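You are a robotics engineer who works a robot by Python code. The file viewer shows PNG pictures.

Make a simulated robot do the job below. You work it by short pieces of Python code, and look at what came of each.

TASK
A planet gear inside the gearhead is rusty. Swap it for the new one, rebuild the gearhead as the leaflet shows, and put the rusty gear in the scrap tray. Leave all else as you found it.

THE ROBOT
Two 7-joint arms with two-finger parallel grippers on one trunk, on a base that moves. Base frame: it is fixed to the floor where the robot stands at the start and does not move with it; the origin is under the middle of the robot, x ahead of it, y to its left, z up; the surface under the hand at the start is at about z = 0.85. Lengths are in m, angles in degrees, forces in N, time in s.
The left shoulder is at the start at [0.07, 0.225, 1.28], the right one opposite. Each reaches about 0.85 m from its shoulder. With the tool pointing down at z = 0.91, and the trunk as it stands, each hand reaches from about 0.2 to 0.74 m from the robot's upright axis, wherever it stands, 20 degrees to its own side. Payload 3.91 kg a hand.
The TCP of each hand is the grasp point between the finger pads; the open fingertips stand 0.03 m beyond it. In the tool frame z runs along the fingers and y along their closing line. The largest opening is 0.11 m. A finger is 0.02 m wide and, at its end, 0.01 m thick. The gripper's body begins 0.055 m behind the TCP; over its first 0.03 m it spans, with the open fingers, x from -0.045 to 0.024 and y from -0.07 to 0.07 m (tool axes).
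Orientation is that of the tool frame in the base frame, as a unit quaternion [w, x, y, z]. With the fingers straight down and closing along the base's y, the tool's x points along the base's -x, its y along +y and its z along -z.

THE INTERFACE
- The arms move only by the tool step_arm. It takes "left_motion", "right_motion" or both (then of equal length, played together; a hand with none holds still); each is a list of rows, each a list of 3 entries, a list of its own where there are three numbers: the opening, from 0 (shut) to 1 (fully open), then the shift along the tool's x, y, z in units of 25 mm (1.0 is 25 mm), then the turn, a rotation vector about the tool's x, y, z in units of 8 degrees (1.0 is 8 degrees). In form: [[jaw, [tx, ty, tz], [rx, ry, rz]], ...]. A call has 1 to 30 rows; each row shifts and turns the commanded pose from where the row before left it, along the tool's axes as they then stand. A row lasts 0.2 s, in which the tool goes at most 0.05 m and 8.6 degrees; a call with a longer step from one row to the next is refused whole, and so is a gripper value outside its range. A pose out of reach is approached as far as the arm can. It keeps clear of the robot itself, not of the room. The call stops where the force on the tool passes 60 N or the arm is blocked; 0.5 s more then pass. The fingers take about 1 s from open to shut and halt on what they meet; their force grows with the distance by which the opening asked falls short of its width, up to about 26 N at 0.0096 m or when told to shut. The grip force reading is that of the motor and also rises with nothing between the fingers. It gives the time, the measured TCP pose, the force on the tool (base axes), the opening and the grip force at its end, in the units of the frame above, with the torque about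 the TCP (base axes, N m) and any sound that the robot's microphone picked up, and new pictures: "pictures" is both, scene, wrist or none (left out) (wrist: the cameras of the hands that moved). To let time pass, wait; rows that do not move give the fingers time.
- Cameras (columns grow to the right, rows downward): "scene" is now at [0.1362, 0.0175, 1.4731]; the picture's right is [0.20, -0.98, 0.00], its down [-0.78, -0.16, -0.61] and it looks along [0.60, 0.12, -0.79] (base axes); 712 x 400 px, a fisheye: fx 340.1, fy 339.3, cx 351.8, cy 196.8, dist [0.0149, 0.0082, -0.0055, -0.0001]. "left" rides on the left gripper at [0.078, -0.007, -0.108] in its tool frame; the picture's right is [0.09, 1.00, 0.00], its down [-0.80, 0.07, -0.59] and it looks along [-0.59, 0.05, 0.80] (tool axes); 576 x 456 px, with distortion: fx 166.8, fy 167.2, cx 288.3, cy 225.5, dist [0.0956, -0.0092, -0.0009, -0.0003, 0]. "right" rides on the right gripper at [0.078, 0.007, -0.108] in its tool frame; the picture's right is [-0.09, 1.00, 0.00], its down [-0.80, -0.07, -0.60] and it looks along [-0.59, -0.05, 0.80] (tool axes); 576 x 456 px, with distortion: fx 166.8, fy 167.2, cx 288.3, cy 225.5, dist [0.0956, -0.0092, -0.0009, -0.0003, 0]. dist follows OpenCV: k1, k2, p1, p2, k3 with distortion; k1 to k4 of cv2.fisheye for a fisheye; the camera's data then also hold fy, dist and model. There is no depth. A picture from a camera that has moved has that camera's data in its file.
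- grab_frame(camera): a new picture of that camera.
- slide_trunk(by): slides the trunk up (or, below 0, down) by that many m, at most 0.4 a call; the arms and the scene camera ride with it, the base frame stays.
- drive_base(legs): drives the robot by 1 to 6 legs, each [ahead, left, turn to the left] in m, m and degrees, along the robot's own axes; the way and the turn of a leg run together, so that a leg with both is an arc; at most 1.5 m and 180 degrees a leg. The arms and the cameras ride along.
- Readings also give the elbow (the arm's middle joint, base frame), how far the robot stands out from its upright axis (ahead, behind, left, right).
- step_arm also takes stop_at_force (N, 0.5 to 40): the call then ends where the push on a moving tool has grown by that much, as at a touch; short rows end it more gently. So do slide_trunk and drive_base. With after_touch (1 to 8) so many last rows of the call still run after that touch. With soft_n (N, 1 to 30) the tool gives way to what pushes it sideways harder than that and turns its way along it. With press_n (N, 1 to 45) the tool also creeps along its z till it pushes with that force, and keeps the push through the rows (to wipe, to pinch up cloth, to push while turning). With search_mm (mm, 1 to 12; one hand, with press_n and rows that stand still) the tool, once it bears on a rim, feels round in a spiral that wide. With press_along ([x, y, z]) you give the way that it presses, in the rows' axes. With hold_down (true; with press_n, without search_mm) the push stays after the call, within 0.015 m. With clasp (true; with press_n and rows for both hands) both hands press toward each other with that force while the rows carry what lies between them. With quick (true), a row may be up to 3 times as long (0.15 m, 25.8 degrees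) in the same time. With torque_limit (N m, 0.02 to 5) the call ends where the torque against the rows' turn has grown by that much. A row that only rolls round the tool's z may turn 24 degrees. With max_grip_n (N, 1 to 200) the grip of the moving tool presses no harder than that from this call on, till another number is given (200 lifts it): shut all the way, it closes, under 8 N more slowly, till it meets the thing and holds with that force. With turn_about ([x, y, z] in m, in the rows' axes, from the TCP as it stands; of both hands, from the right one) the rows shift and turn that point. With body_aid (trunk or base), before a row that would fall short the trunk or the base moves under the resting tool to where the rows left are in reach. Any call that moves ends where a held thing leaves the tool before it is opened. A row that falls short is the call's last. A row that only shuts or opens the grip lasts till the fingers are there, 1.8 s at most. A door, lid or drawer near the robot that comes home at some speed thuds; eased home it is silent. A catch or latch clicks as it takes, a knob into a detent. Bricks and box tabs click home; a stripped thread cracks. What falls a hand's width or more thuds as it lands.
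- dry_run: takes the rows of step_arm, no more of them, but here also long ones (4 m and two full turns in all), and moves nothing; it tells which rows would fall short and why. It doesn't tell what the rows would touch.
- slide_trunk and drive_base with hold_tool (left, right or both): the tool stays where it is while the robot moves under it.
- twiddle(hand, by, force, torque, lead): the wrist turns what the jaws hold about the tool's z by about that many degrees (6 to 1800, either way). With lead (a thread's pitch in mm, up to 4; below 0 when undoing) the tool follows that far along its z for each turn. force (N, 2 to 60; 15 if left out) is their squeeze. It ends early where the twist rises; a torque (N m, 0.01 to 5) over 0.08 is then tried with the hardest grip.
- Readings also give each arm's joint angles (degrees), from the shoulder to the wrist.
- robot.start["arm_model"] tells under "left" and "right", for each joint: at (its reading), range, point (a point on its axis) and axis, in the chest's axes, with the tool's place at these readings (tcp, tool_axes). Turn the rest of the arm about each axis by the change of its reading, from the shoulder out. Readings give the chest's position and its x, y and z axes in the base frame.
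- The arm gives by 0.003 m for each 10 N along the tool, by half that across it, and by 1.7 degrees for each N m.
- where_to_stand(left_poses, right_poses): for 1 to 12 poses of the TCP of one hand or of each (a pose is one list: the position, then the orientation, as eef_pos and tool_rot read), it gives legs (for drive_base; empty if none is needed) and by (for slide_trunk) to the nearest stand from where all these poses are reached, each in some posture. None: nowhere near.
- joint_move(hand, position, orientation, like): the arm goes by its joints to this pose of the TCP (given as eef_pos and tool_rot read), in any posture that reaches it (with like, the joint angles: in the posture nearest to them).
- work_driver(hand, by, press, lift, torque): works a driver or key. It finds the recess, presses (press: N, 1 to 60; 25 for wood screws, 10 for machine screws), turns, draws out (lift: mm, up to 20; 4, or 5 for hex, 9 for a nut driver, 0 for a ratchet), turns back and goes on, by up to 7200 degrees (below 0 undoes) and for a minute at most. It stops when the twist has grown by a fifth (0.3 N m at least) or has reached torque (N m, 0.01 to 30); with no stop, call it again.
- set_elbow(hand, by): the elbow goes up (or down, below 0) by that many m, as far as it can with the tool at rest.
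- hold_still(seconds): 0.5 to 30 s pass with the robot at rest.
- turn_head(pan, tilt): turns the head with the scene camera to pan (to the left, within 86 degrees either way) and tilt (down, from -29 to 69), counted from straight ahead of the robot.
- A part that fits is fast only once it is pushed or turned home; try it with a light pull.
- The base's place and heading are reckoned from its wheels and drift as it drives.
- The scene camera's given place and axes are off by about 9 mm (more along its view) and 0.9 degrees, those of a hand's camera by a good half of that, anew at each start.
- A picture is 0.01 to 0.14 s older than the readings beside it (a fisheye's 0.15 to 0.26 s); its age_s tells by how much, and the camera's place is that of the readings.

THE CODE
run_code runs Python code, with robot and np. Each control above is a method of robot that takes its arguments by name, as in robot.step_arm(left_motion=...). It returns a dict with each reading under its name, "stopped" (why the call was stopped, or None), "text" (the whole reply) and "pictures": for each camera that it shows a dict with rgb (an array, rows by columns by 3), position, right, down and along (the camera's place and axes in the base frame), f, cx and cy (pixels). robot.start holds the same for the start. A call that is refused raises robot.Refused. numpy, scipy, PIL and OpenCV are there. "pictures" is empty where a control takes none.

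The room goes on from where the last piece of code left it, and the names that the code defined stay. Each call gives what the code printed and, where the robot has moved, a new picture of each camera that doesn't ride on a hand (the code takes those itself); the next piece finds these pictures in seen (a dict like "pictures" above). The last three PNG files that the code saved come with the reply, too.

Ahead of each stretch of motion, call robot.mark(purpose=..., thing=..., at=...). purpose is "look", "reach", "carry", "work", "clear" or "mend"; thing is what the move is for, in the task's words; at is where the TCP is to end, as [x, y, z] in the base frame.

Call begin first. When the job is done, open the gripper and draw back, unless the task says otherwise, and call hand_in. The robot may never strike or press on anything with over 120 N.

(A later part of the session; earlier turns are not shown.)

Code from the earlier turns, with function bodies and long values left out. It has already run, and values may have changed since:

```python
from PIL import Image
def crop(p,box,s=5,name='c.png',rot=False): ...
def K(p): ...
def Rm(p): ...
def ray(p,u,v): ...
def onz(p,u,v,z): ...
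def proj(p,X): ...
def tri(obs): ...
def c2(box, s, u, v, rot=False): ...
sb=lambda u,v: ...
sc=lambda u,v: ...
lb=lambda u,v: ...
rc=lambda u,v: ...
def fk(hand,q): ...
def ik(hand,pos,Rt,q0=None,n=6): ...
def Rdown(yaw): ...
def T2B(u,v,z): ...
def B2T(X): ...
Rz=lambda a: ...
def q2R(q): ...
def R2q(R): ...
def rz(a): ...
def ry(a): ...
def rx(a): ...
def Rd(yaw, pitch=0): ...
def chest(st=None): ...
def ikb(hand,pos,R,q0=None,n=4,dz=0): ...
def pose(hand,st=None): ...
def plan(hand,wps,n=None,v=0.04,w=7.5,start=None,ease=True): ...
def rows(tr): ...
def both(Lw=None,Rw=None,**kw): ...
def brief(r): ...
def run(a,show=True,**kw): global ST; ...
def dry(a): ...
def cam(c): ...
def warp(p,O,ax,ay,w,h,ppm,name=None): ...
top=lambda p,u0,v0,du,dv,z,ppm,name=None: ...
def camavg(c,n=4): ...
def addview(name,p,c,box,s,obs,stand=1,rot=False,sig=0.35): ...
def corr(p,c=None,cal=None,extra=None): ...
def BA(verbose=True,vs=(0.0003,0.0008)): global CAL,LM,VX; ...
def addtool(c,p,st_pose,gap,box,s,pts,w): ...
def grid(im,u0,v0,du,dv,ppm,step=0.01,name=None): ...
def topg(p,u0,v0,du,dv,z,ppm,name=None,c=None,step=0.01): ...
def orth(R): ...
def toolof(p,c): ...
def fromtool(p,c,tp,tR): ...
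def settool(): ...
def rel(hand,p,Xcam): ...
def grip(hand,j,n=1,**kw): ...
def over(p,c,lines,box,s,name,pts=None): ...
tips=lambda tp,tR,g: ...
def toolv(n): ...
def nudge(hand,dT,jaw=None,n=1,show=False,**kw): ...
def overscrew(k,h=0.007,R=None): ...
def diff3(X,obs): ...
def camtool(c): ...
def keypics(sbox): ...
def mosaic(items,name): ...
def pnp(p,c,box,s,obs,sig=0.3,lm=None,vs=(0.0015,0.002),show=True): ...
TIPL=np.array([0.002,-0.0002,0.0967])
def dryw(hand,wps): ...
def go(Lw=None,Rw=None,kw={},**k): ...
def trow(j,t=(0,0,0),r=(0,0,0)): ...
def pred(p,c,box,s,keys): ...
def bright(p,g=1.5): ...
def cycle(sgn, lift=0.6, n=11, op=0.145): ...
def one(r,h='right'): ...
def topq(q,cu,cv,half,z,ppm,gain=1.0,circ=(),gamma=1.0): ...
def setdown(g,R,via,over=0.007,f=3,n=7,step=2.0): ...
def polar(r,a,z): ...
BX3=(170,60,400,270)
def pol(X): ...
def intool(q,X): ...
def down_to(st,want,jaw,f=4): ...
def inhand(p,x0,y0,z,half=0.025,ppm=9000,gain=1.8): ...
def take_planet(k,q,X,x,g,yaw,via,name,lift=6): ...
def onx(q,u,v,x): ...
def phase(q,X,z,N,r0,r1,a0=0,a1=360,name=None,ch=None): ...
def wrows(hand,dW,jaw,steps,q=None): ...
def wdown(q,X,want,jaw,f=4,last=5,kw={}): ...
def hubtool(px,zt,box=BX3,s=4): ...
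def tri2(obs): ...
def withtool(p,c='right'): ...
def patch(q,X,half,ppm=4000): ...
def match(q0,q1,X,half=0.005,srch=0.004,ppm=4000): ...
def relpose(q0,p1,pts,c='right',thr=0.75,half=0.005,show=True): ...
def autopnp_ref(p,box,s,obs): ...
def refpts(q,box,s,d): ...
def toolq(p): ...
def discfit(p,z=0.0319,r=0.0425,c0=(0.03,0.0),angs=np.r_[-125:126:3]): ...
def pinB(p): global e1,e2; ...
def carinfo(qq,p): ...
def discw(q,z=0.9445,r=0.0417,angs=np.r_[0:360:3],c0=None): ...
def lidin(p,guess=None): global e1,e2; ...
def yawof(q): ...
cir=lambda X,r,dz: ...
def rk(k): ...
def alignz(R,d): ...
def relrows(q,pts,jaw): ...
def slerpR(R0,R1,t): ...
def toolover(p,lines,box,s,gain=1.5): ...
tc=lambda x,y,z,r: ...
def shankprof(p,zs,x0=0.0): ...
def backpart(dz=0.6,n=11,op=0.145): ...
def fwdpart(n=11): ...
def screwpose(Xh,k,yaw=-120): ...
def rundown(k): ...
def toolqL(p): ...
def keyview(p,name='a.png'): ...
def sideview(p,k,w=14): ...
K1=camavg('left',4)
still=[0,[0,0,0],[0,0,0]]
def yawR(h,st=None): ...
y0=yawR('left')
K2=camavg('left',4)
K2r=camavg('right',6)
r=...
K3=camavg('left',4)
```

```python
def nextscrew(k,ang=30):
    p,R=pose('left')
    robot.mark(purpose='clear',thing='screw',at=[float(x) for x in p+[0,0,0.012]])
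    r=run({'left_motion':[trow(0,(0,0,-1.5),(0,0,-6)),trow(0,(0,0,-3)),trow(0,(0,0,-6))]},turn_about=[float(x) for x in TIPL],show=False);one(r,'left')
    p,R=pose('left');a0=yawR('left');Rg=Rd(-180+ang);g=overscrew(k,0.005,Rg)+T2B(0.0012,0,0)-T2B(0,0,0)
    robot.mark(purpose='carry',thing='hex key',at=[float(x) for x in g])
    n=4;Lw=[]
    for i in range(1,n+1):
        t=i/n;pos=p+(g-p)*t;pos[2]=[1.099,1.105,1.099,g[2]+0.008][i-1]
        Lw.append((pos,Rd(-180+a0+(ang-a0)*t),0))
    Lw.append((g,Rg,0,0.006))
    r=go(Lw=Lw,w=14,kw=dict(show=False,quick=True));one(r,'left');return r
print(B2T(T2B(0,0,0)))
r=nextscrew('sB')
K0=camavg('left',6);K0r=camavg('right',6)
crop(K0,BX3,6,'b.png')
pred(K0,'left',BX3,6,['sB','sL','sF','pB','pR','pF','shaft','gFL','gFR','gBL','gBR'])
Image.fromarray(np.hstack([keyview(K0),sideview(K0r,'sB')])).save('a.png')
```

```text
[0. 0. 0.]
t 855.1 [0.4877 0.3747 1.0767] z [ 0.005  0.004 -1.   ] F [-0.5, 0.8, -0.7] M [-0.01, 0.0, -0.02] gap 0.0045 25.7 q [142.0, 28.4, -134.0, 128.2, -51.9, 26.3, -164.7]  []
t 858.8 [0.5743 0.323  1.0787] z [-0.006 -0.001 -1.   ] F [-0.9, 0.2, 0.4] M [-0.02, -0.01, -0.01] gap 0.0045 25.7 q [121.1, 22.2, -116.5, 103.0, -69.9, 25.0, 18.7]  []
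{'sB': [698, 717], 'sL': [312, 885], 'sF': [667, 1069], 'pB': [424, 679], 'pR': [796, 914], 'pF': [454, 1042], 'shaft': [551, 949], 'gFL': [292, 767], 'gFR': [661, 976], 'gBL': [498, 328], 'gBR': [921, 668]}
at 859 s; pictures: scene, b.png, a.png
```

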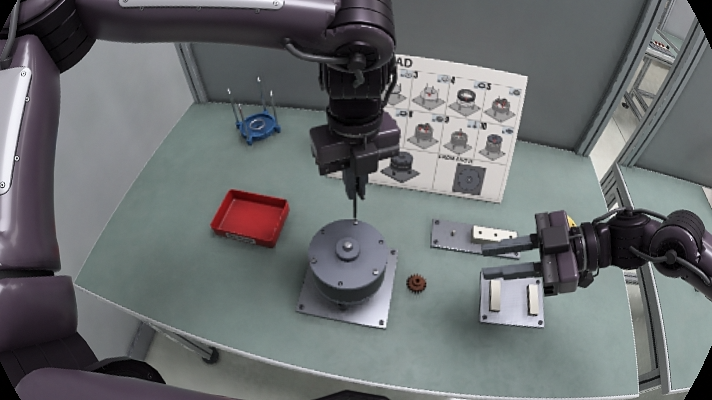

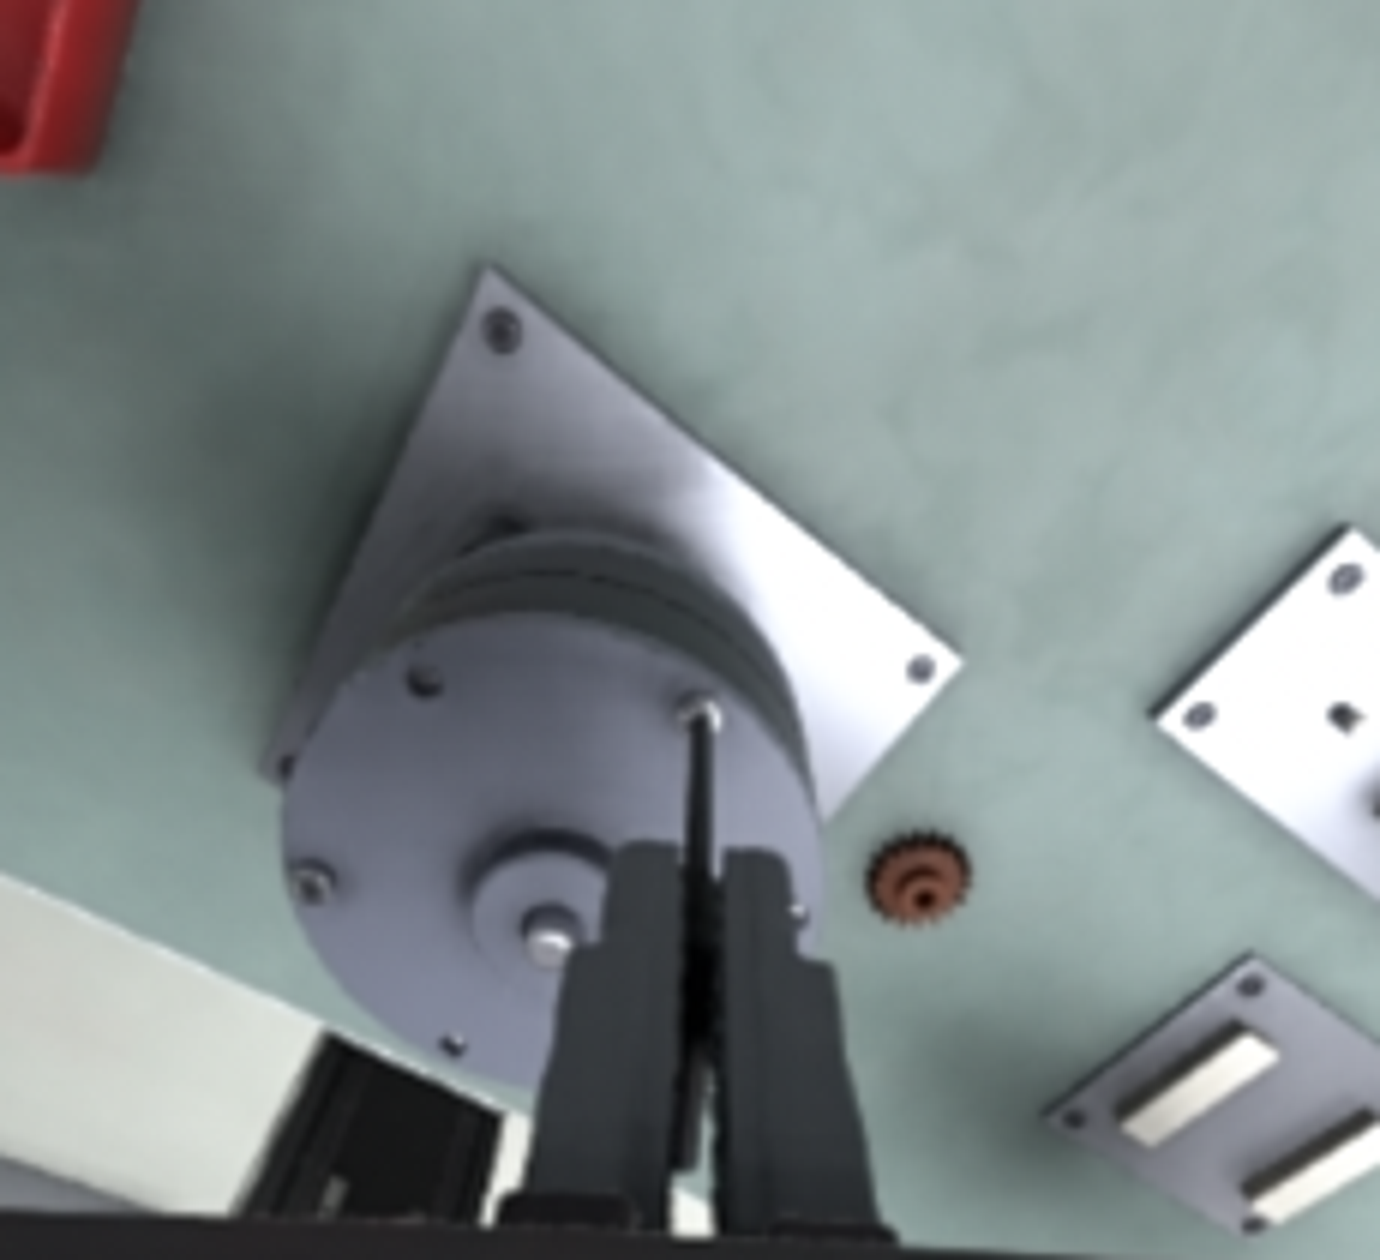

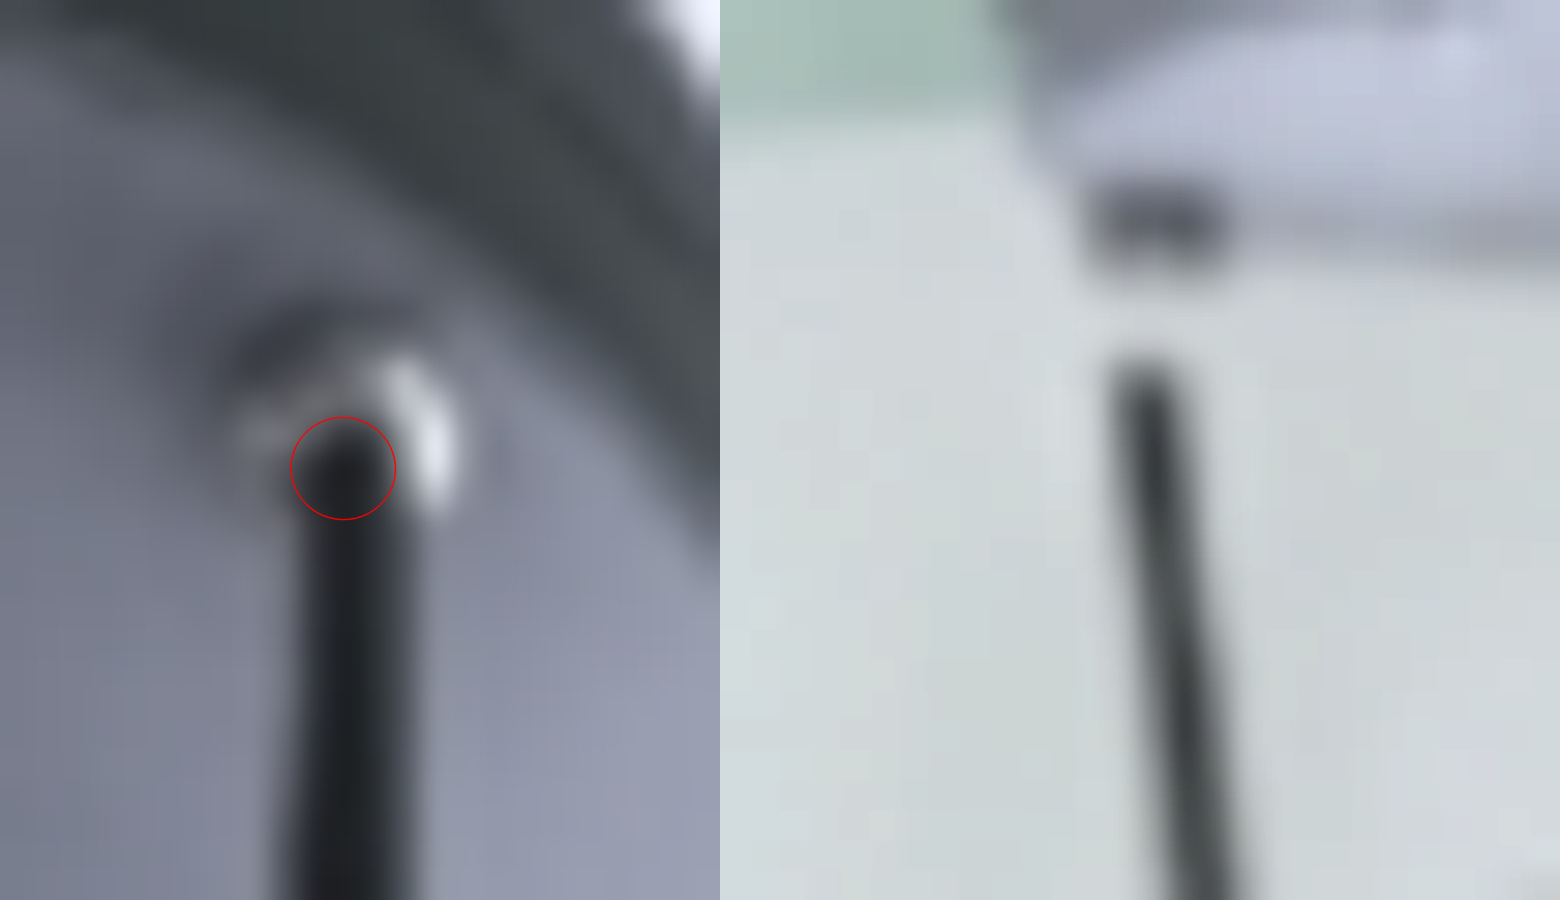

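```python
robot.mark(purpose='work',thing='screw',at=[float(x) for x in pose('left')[0]+[0,0,-0.009]])
r=run({'left_motion':[trow(0,(-1.6,-0.2,1.5))]+[trow(0,(0,0,1.5))]*6},stop_at_force=2.5,show=False);one(r,'left')
K1=camavg('left',4);K1r=camavg('right',6)
Image.fromarray(np.hstack([keyview(K1),sideview(K1r,'sB')])).save('a.png')
```

```text
t 860.5 [0.5713 0.3217 1.0734] z [-0.006 -0.001 -1.   ] F [-0.2, 0.6, -0.3] M [0.01, -0.01, 0.01] gap 0.0045 25.8 q [120.4, 22.2, -116.6, 103.3, -69.5, 24.2, 19.0] stopped in row 6 (left hand): the force on the tool changed by as much as was asked; the commanded pose now lies on the row's line, as far along as the tool got []
at 860 s; pictures: scene, a.png
```

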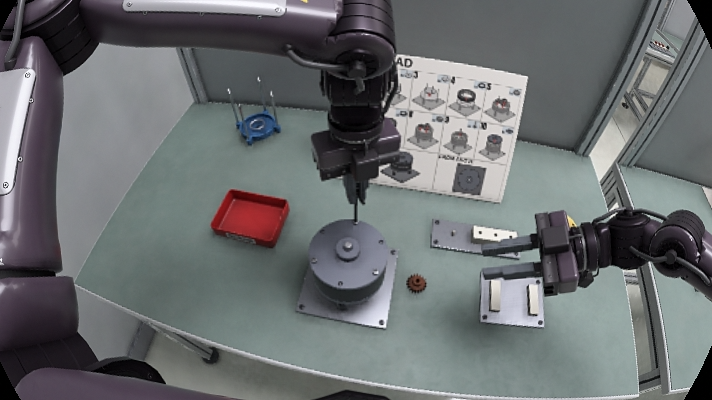

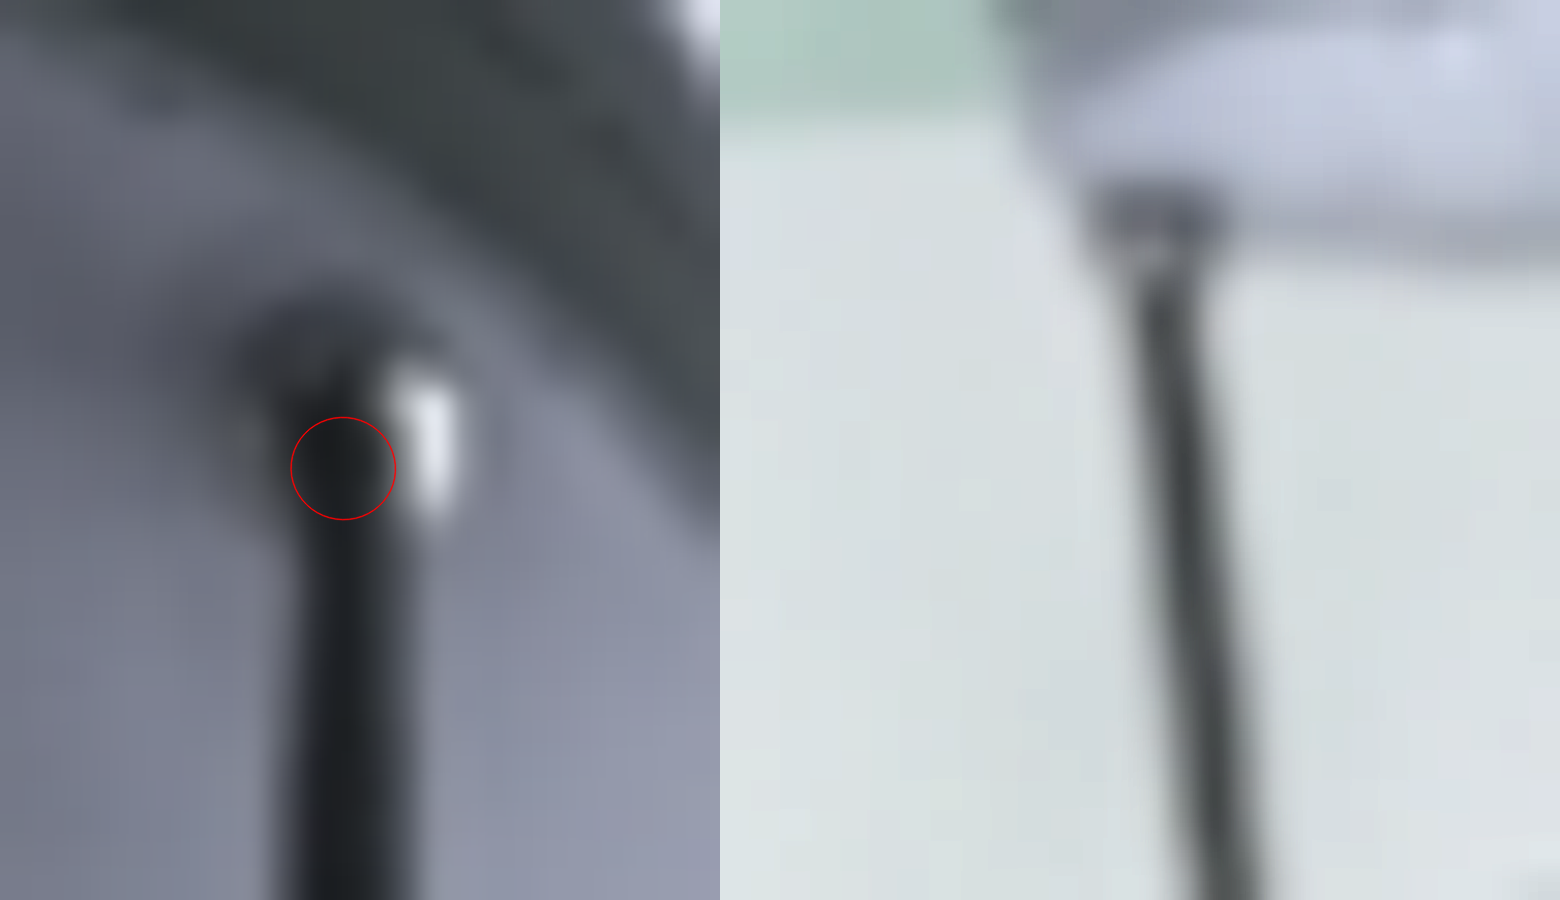

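```python
def turnkey(n,lim,first=False,deg=5):
    rw=([trow(0,(0.3,0,0))]+[still]*2 if first else [])+[trow(0,r=(0,0,deg))]*n
    r=run({'left_motion':rw},press_n=6,torque_limit=lim,turn_about=[float(x) for x in TIPL],show=False);one(r,'left');print(yawR('left'),[v for k,v in r.items() if 'allow' in k and 'left' in k]);return r
r=turnkey(27,0.3,True,4.5)
K2=camavg('left',4);K2r=camavg('right',6)
Image.fromarray(np.hstack([keyview(K2),sideview(K2r,'sB')])).save('a.png')
```

```text
t 866.8 [0.5735 0.3244 1.0717] z [-0.002 -0.003 -1.   ] F [-0.1, 1.2, 5.8] M [0.07, -0.02, 0.28] gap 0.0048 26.1 q [130.3, 17.1, -129.7, 105.5, -54.9, 30.3, -96.1]  []
-90.9 [[80.0, -280.0]]
at 867 s; pictures: scene, a.png
```

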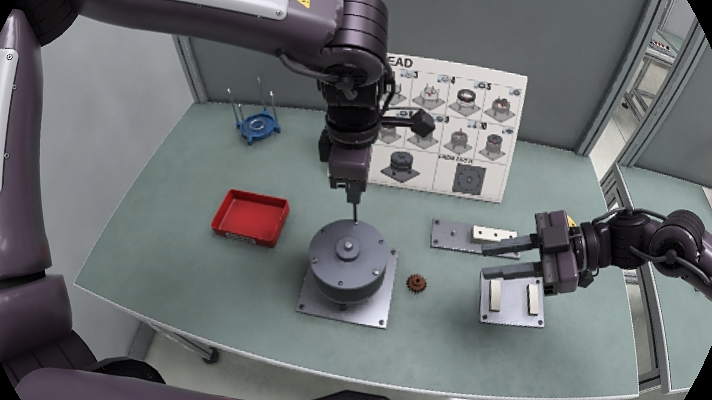

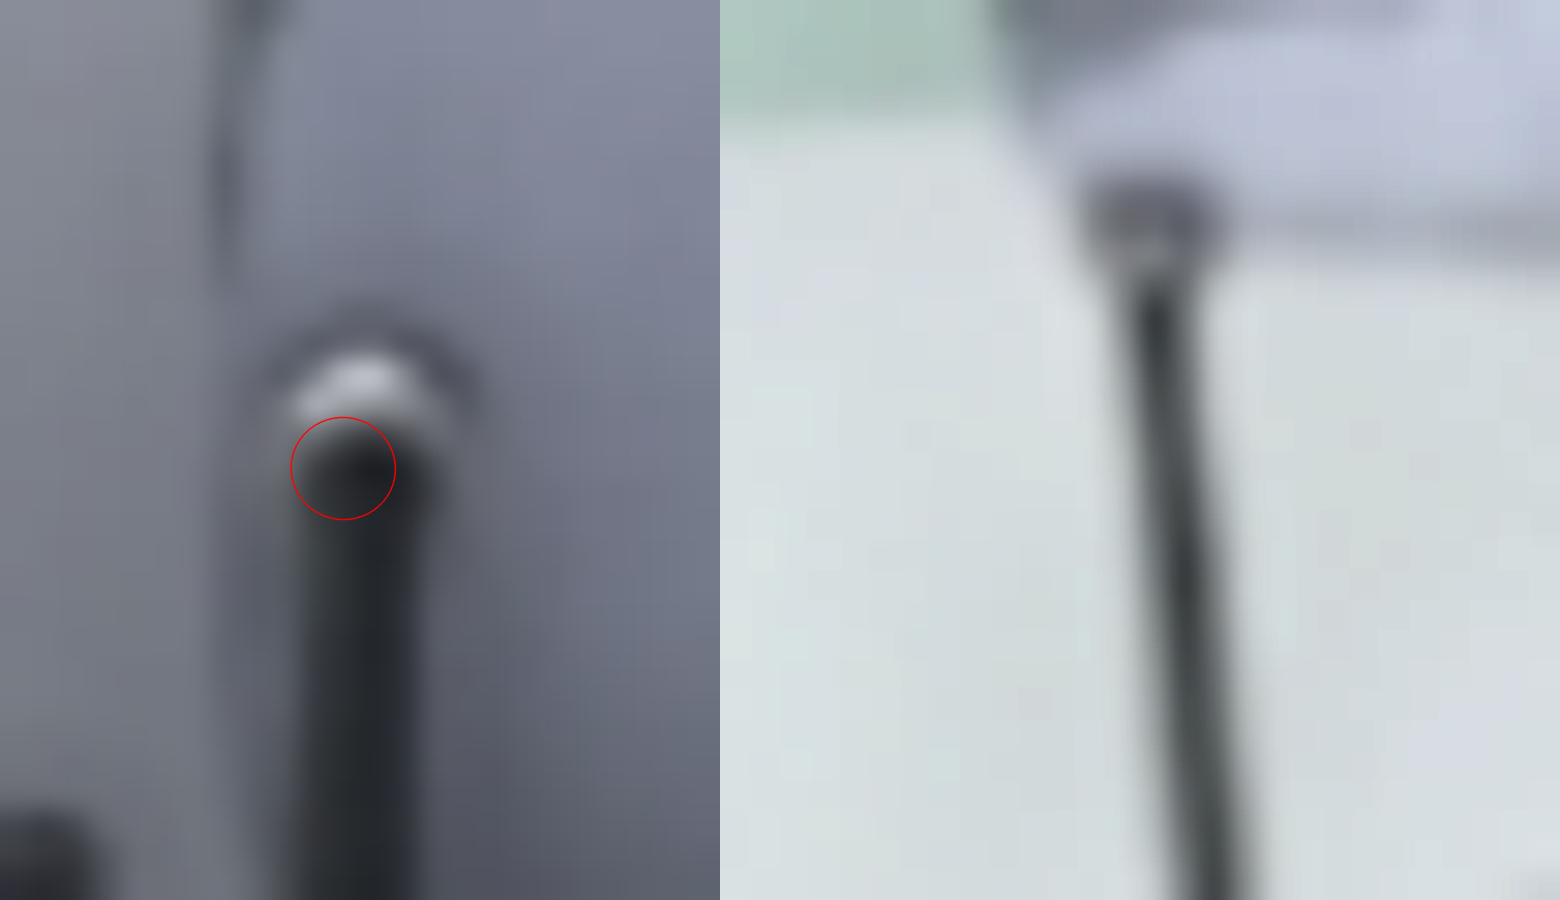

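```python
r=turnkey(4,0.1,False,4)
K3=camavg('left',4)
r=nextscrew('sF',ang=60)
K0=camavg('left',6);K0r=camavg('right',6)
mosaic([(K3,(250,170,330,270),8),(K0,(250,170,330,270),8)],'b.png')
Image.fromarray(np.hstack([keyview(K0),sideview(K0r,'sF')])).save('a.png')
```

```text
t 868.1 [0.5741 0.3247 1.071 ] z [ 0.    -0.006 -1.   ] F [1.3, 0.2, 5.6] M [-0.07, -0.12, 0.28] gap 0.0049 25.7 q [131.8, 16.2, -131.7, 105.9, -52.3, 31.1, -111.0]  []
-106.8 [[70.0, -290.0]]
t 869.2 [0.5749 0.3261 1.0792] z [-0.005 -0.003 -1.   ] F [0.4, 0.1, 0.4] M [0.0, 0.03, 0.02] gap 0.0044 25.4 q [130.3, 18.0, -128.1, 105.0, -57.1, 31.0, -107.8]  []
t 872.4 [0.4847 0.2691 1.0778] z [-0.001  0.002 -1.   ] F [-0.3, 0.3, -0.3] M [0.02, 0.01, -0.01] gap 0.0044 26.0 q [120.1, 18.1, -107.5, 116.5, -70.3, 22.0, 67.9]  []
at 872 s; pictures: scene, b.png, a.png
```

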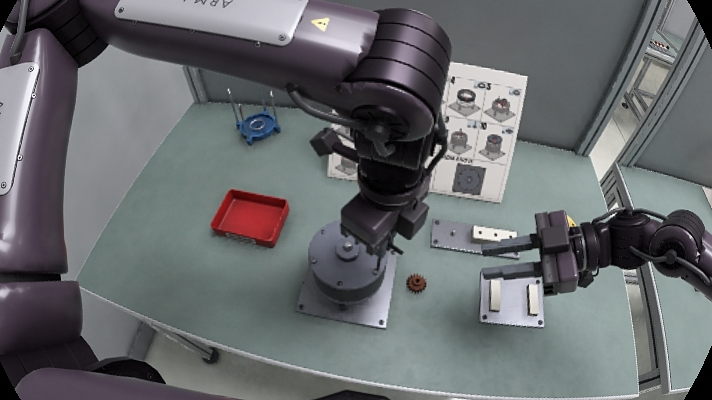

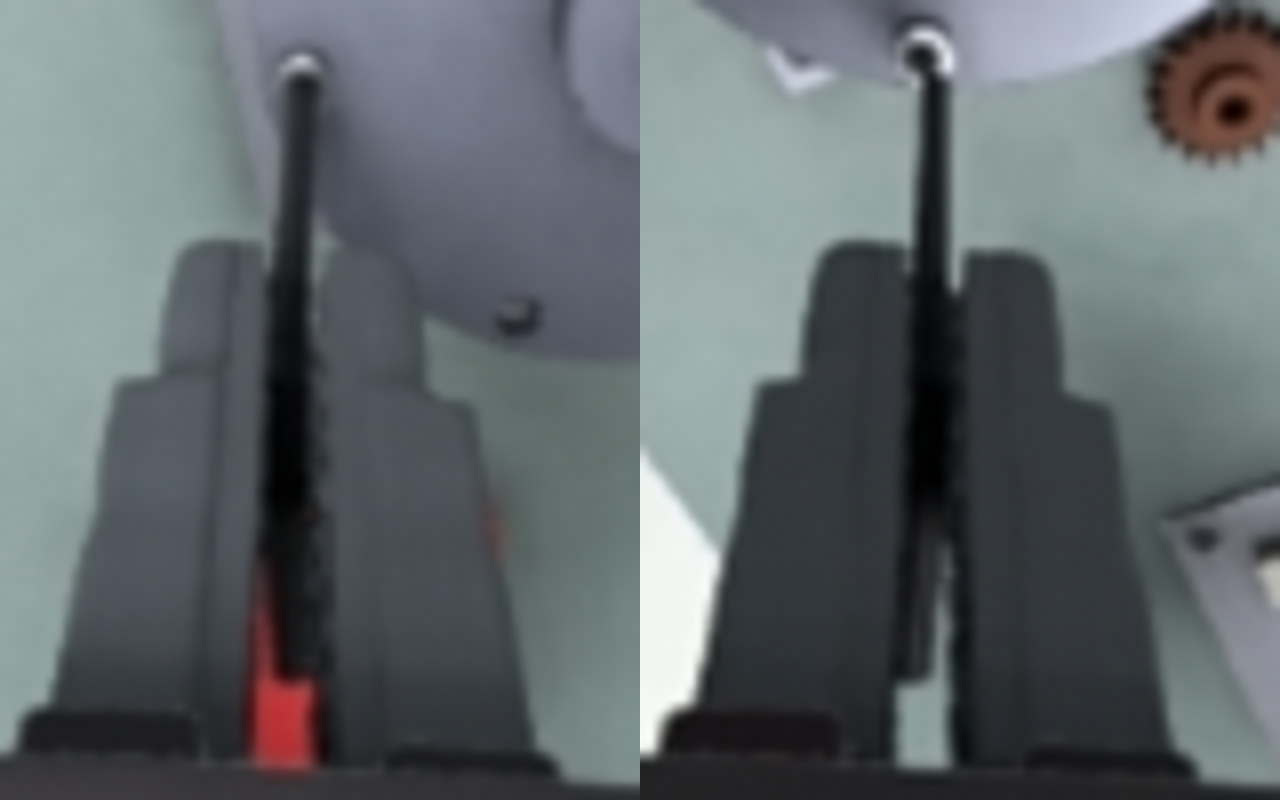

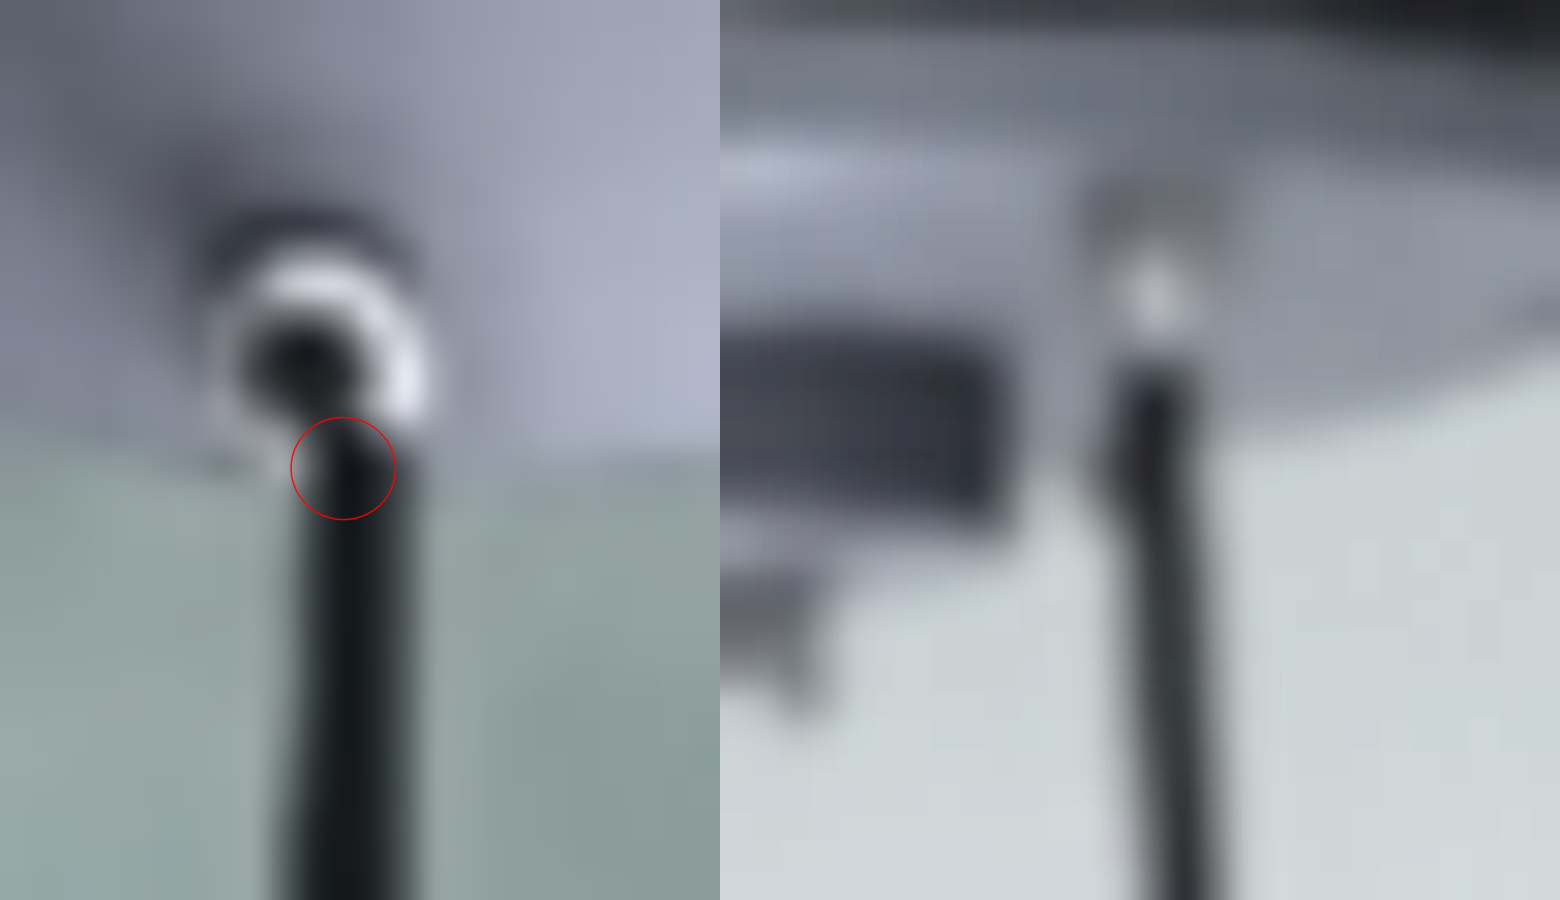

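```python
robot.mark(purpose='work',thing='screw',at=[float(x) for x in pose('left')[0]+[0,0,-0.008]])
r=run({'left_motion':[trow(0,(2.4,-1.7,1.0))]+[trow(0,(0,0,1.5))]*6},stop_at_force=2.5,show=False);one(r,'left')
K1=camavg('left',4);K1r=camavg('right',6)
Image.fromarray(np.hstack([keyview(K1),sideview(K1r,'sF')])).save('a.png')
```

```text
t 874.2 [0.4841 0.2724 1.0723] z [-0.001  0.002 -1.   ] F [-0.4, 0.0, 0.5] M [-0.05, 0.02, 0.04] gap 0.0044 26.1 q [119.5, 18.6, -107.9, 117.0, -70.1, 21.0, 67.7] stopped in row 7 (left hand): the force on the tool changed by as much as was asked; the commanded pose now lies on the row's line, as far along as the tool got []
at 874 s; pictures: scene, a.png
```

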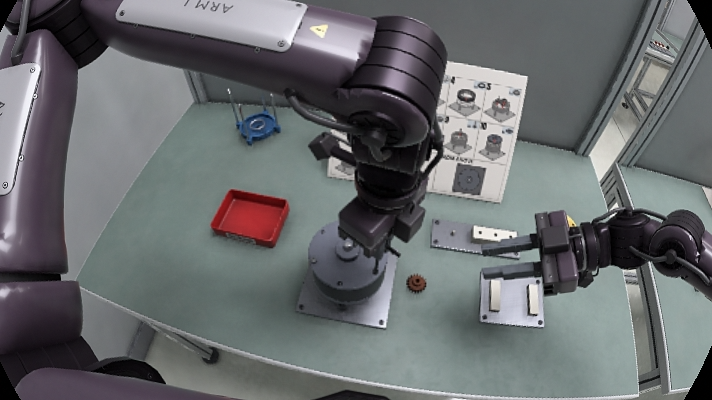

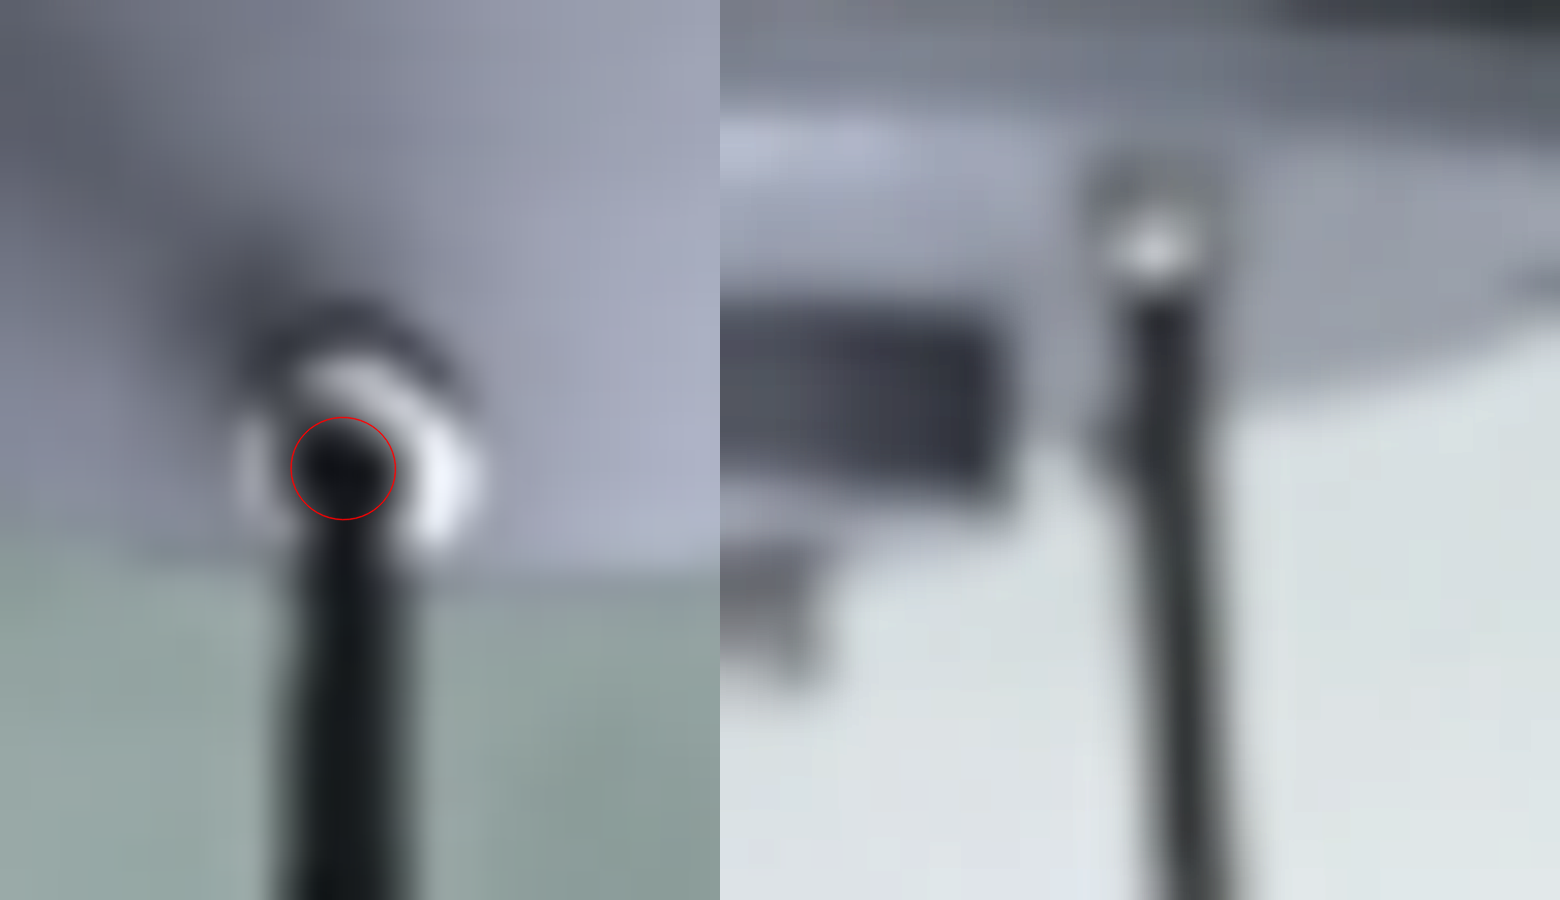

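```python
r=run({'left_motion':[still]*3+[trow(0,r=(0,0,4.5))]*27},press_n=6,torque_limit=0.3,turn_about=[float(x) for x in TIPL],show=False);one(r,'left');print(yawR('left'),[v for k,v in r.items() if 'allow' in k and 'left' in k])
K2=camavg('left',4);K2r=camavg('right',6)
Image.fromarray(np.hstack([keyview(K2),sideview(K2r,'sF')])).save('a.png')
mosaic([(K1,(250,170,330,270),8),(K2,(250,170,330,270),8)],'b.png')
```

```text
t 880.6 [0.4834 0.2751 1.069 ] z [ 0.003  0.001 -1.   ] F [-0.7, 0.1, 6.3] M [-0.05, 0.02, 0.1] gap 0.0044 26.1 q [127.8, 16.2, -116.7, 118.9, -59.5, 24.2, -50.3]  []
-61.5 [[130.0, -230.0]]
at 881 s; pictures: scene, a.png, b.png
```

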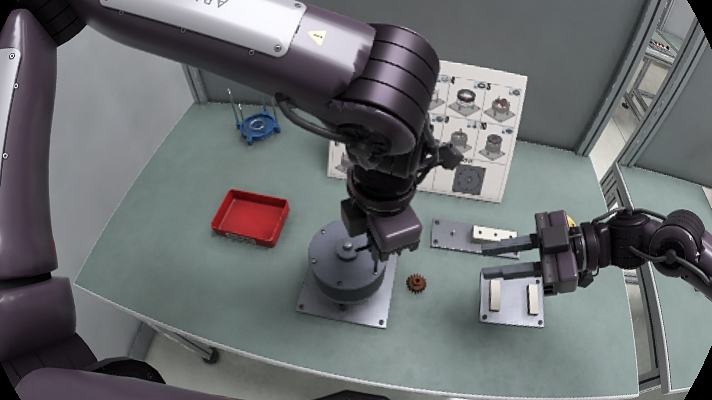

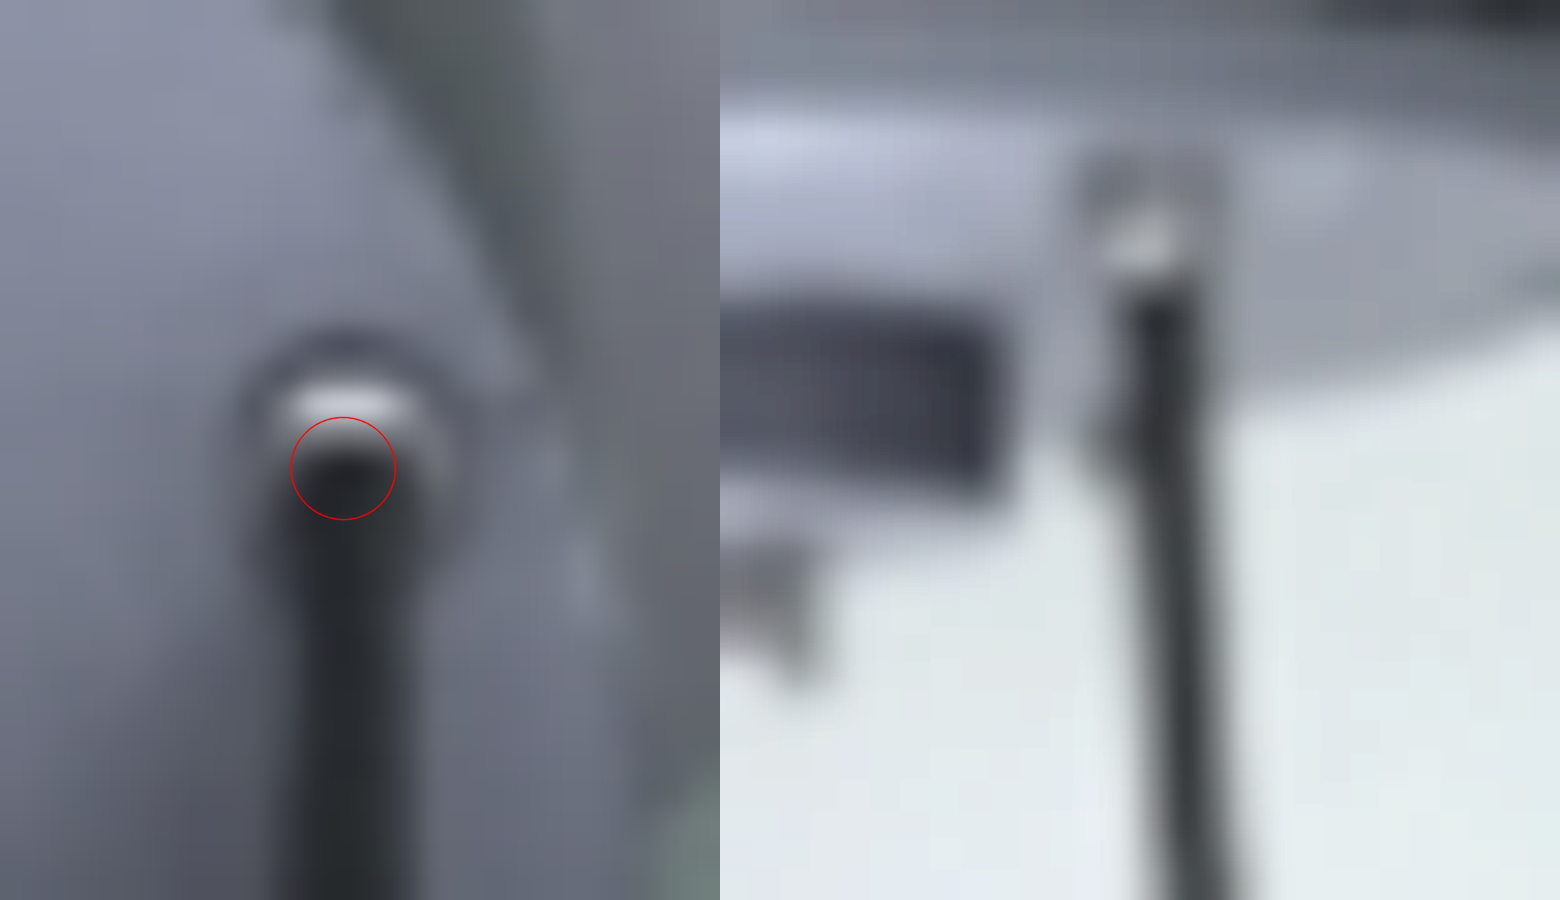

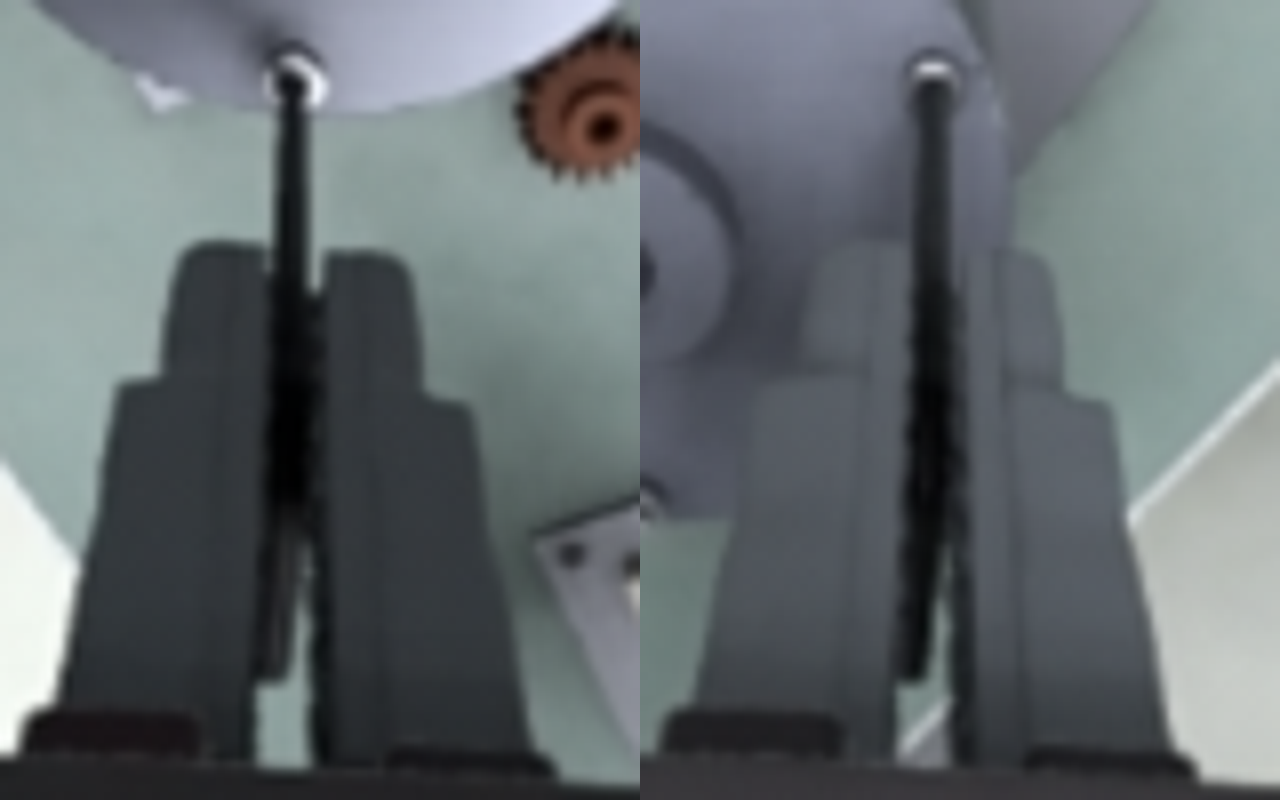

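```python
r=turnkey(24,0.22,False,5)
K3=camavg('left',4)
mosaic([(K2,(250,170,330,270),8),(K3,(250,170,330,270),8)],'b.png')
```

```text
t 887.0 [0.4865 0.2745 1.0686] z [ 0.007 -0.005 -1.   ] F [-1.5, 1.4, 4.1] M [-0.09, -0.01, 0.23] gap 0.0048 26.3 q [138.3, 10.4, -127.4, 119.9, -44.0, 28.6, -165.2]  []
178.6 [[10.0, -350.0]]
at 887 s; pictures: scene, b.png
```

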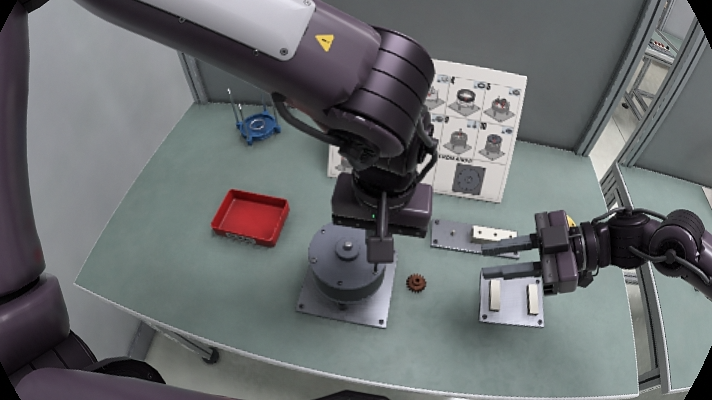

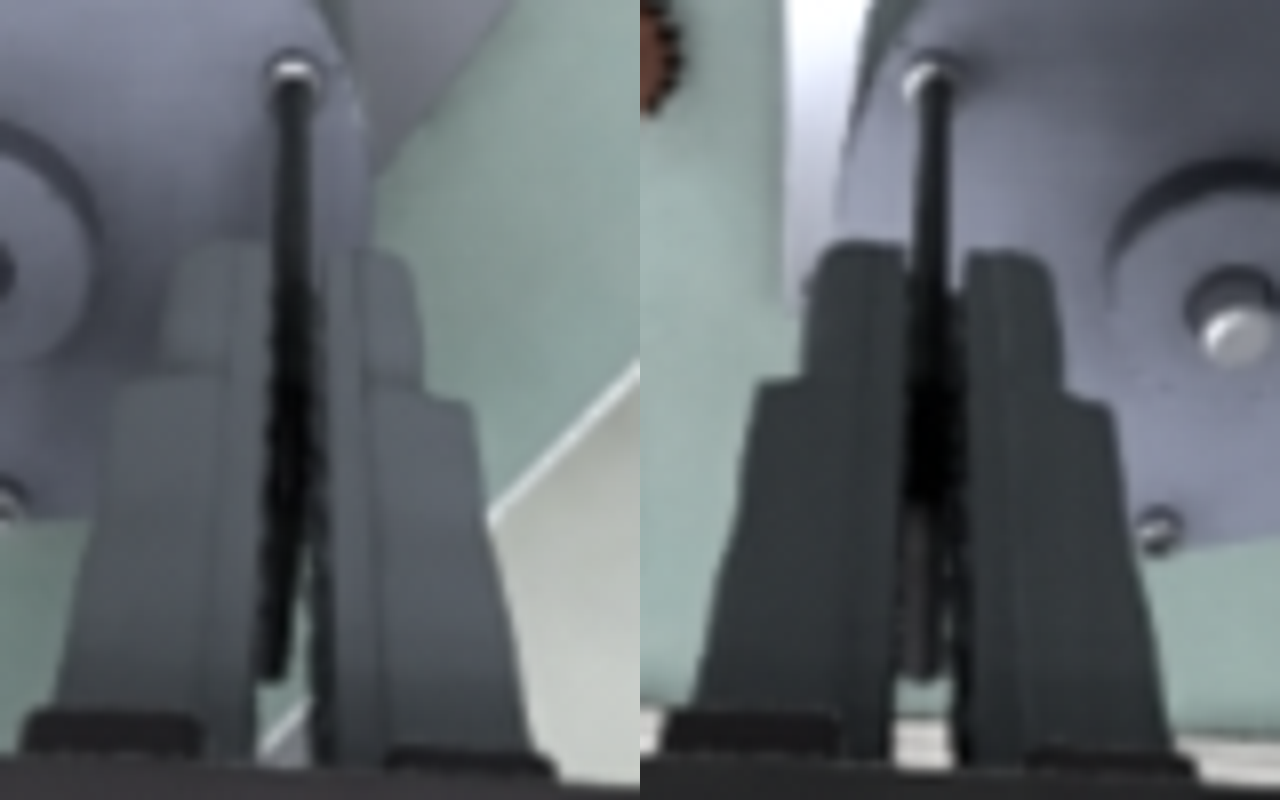

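```python
TA=[float(x) for x in TIPL]
rw=[trow(0,(0,0,-1.5),(0,0,-6)),trow(0,(0,0,-3)),trow(0,(0,0,-2.5))]+[trow(0,r=(0,0,-14))]*9
r=run({'left_motion':rw},turn_about=TA,quick=True,show=False);one(r,'left');print(yawR('left'))
K0=camavg('left',4);K0r=camavg('right',6)
Image.fromarray(np.hstack([keyview(K0),sideview(K0r,'sF')])).save('a.png')
```

```text
t 889.9 [0.4829 0.2751 1.074 ] z [-0.001  0.002 -1.   ] F [-0.4, -0.2, 0.1] M [-0.01, 0.01, 0.0] gap 0.0047 26.4 q [124.8, 17.5, -113.1, 118.1, -64.1, 23.7, -40.3]  []
-49.8
at 890 s; pictures: scene, a.png
```

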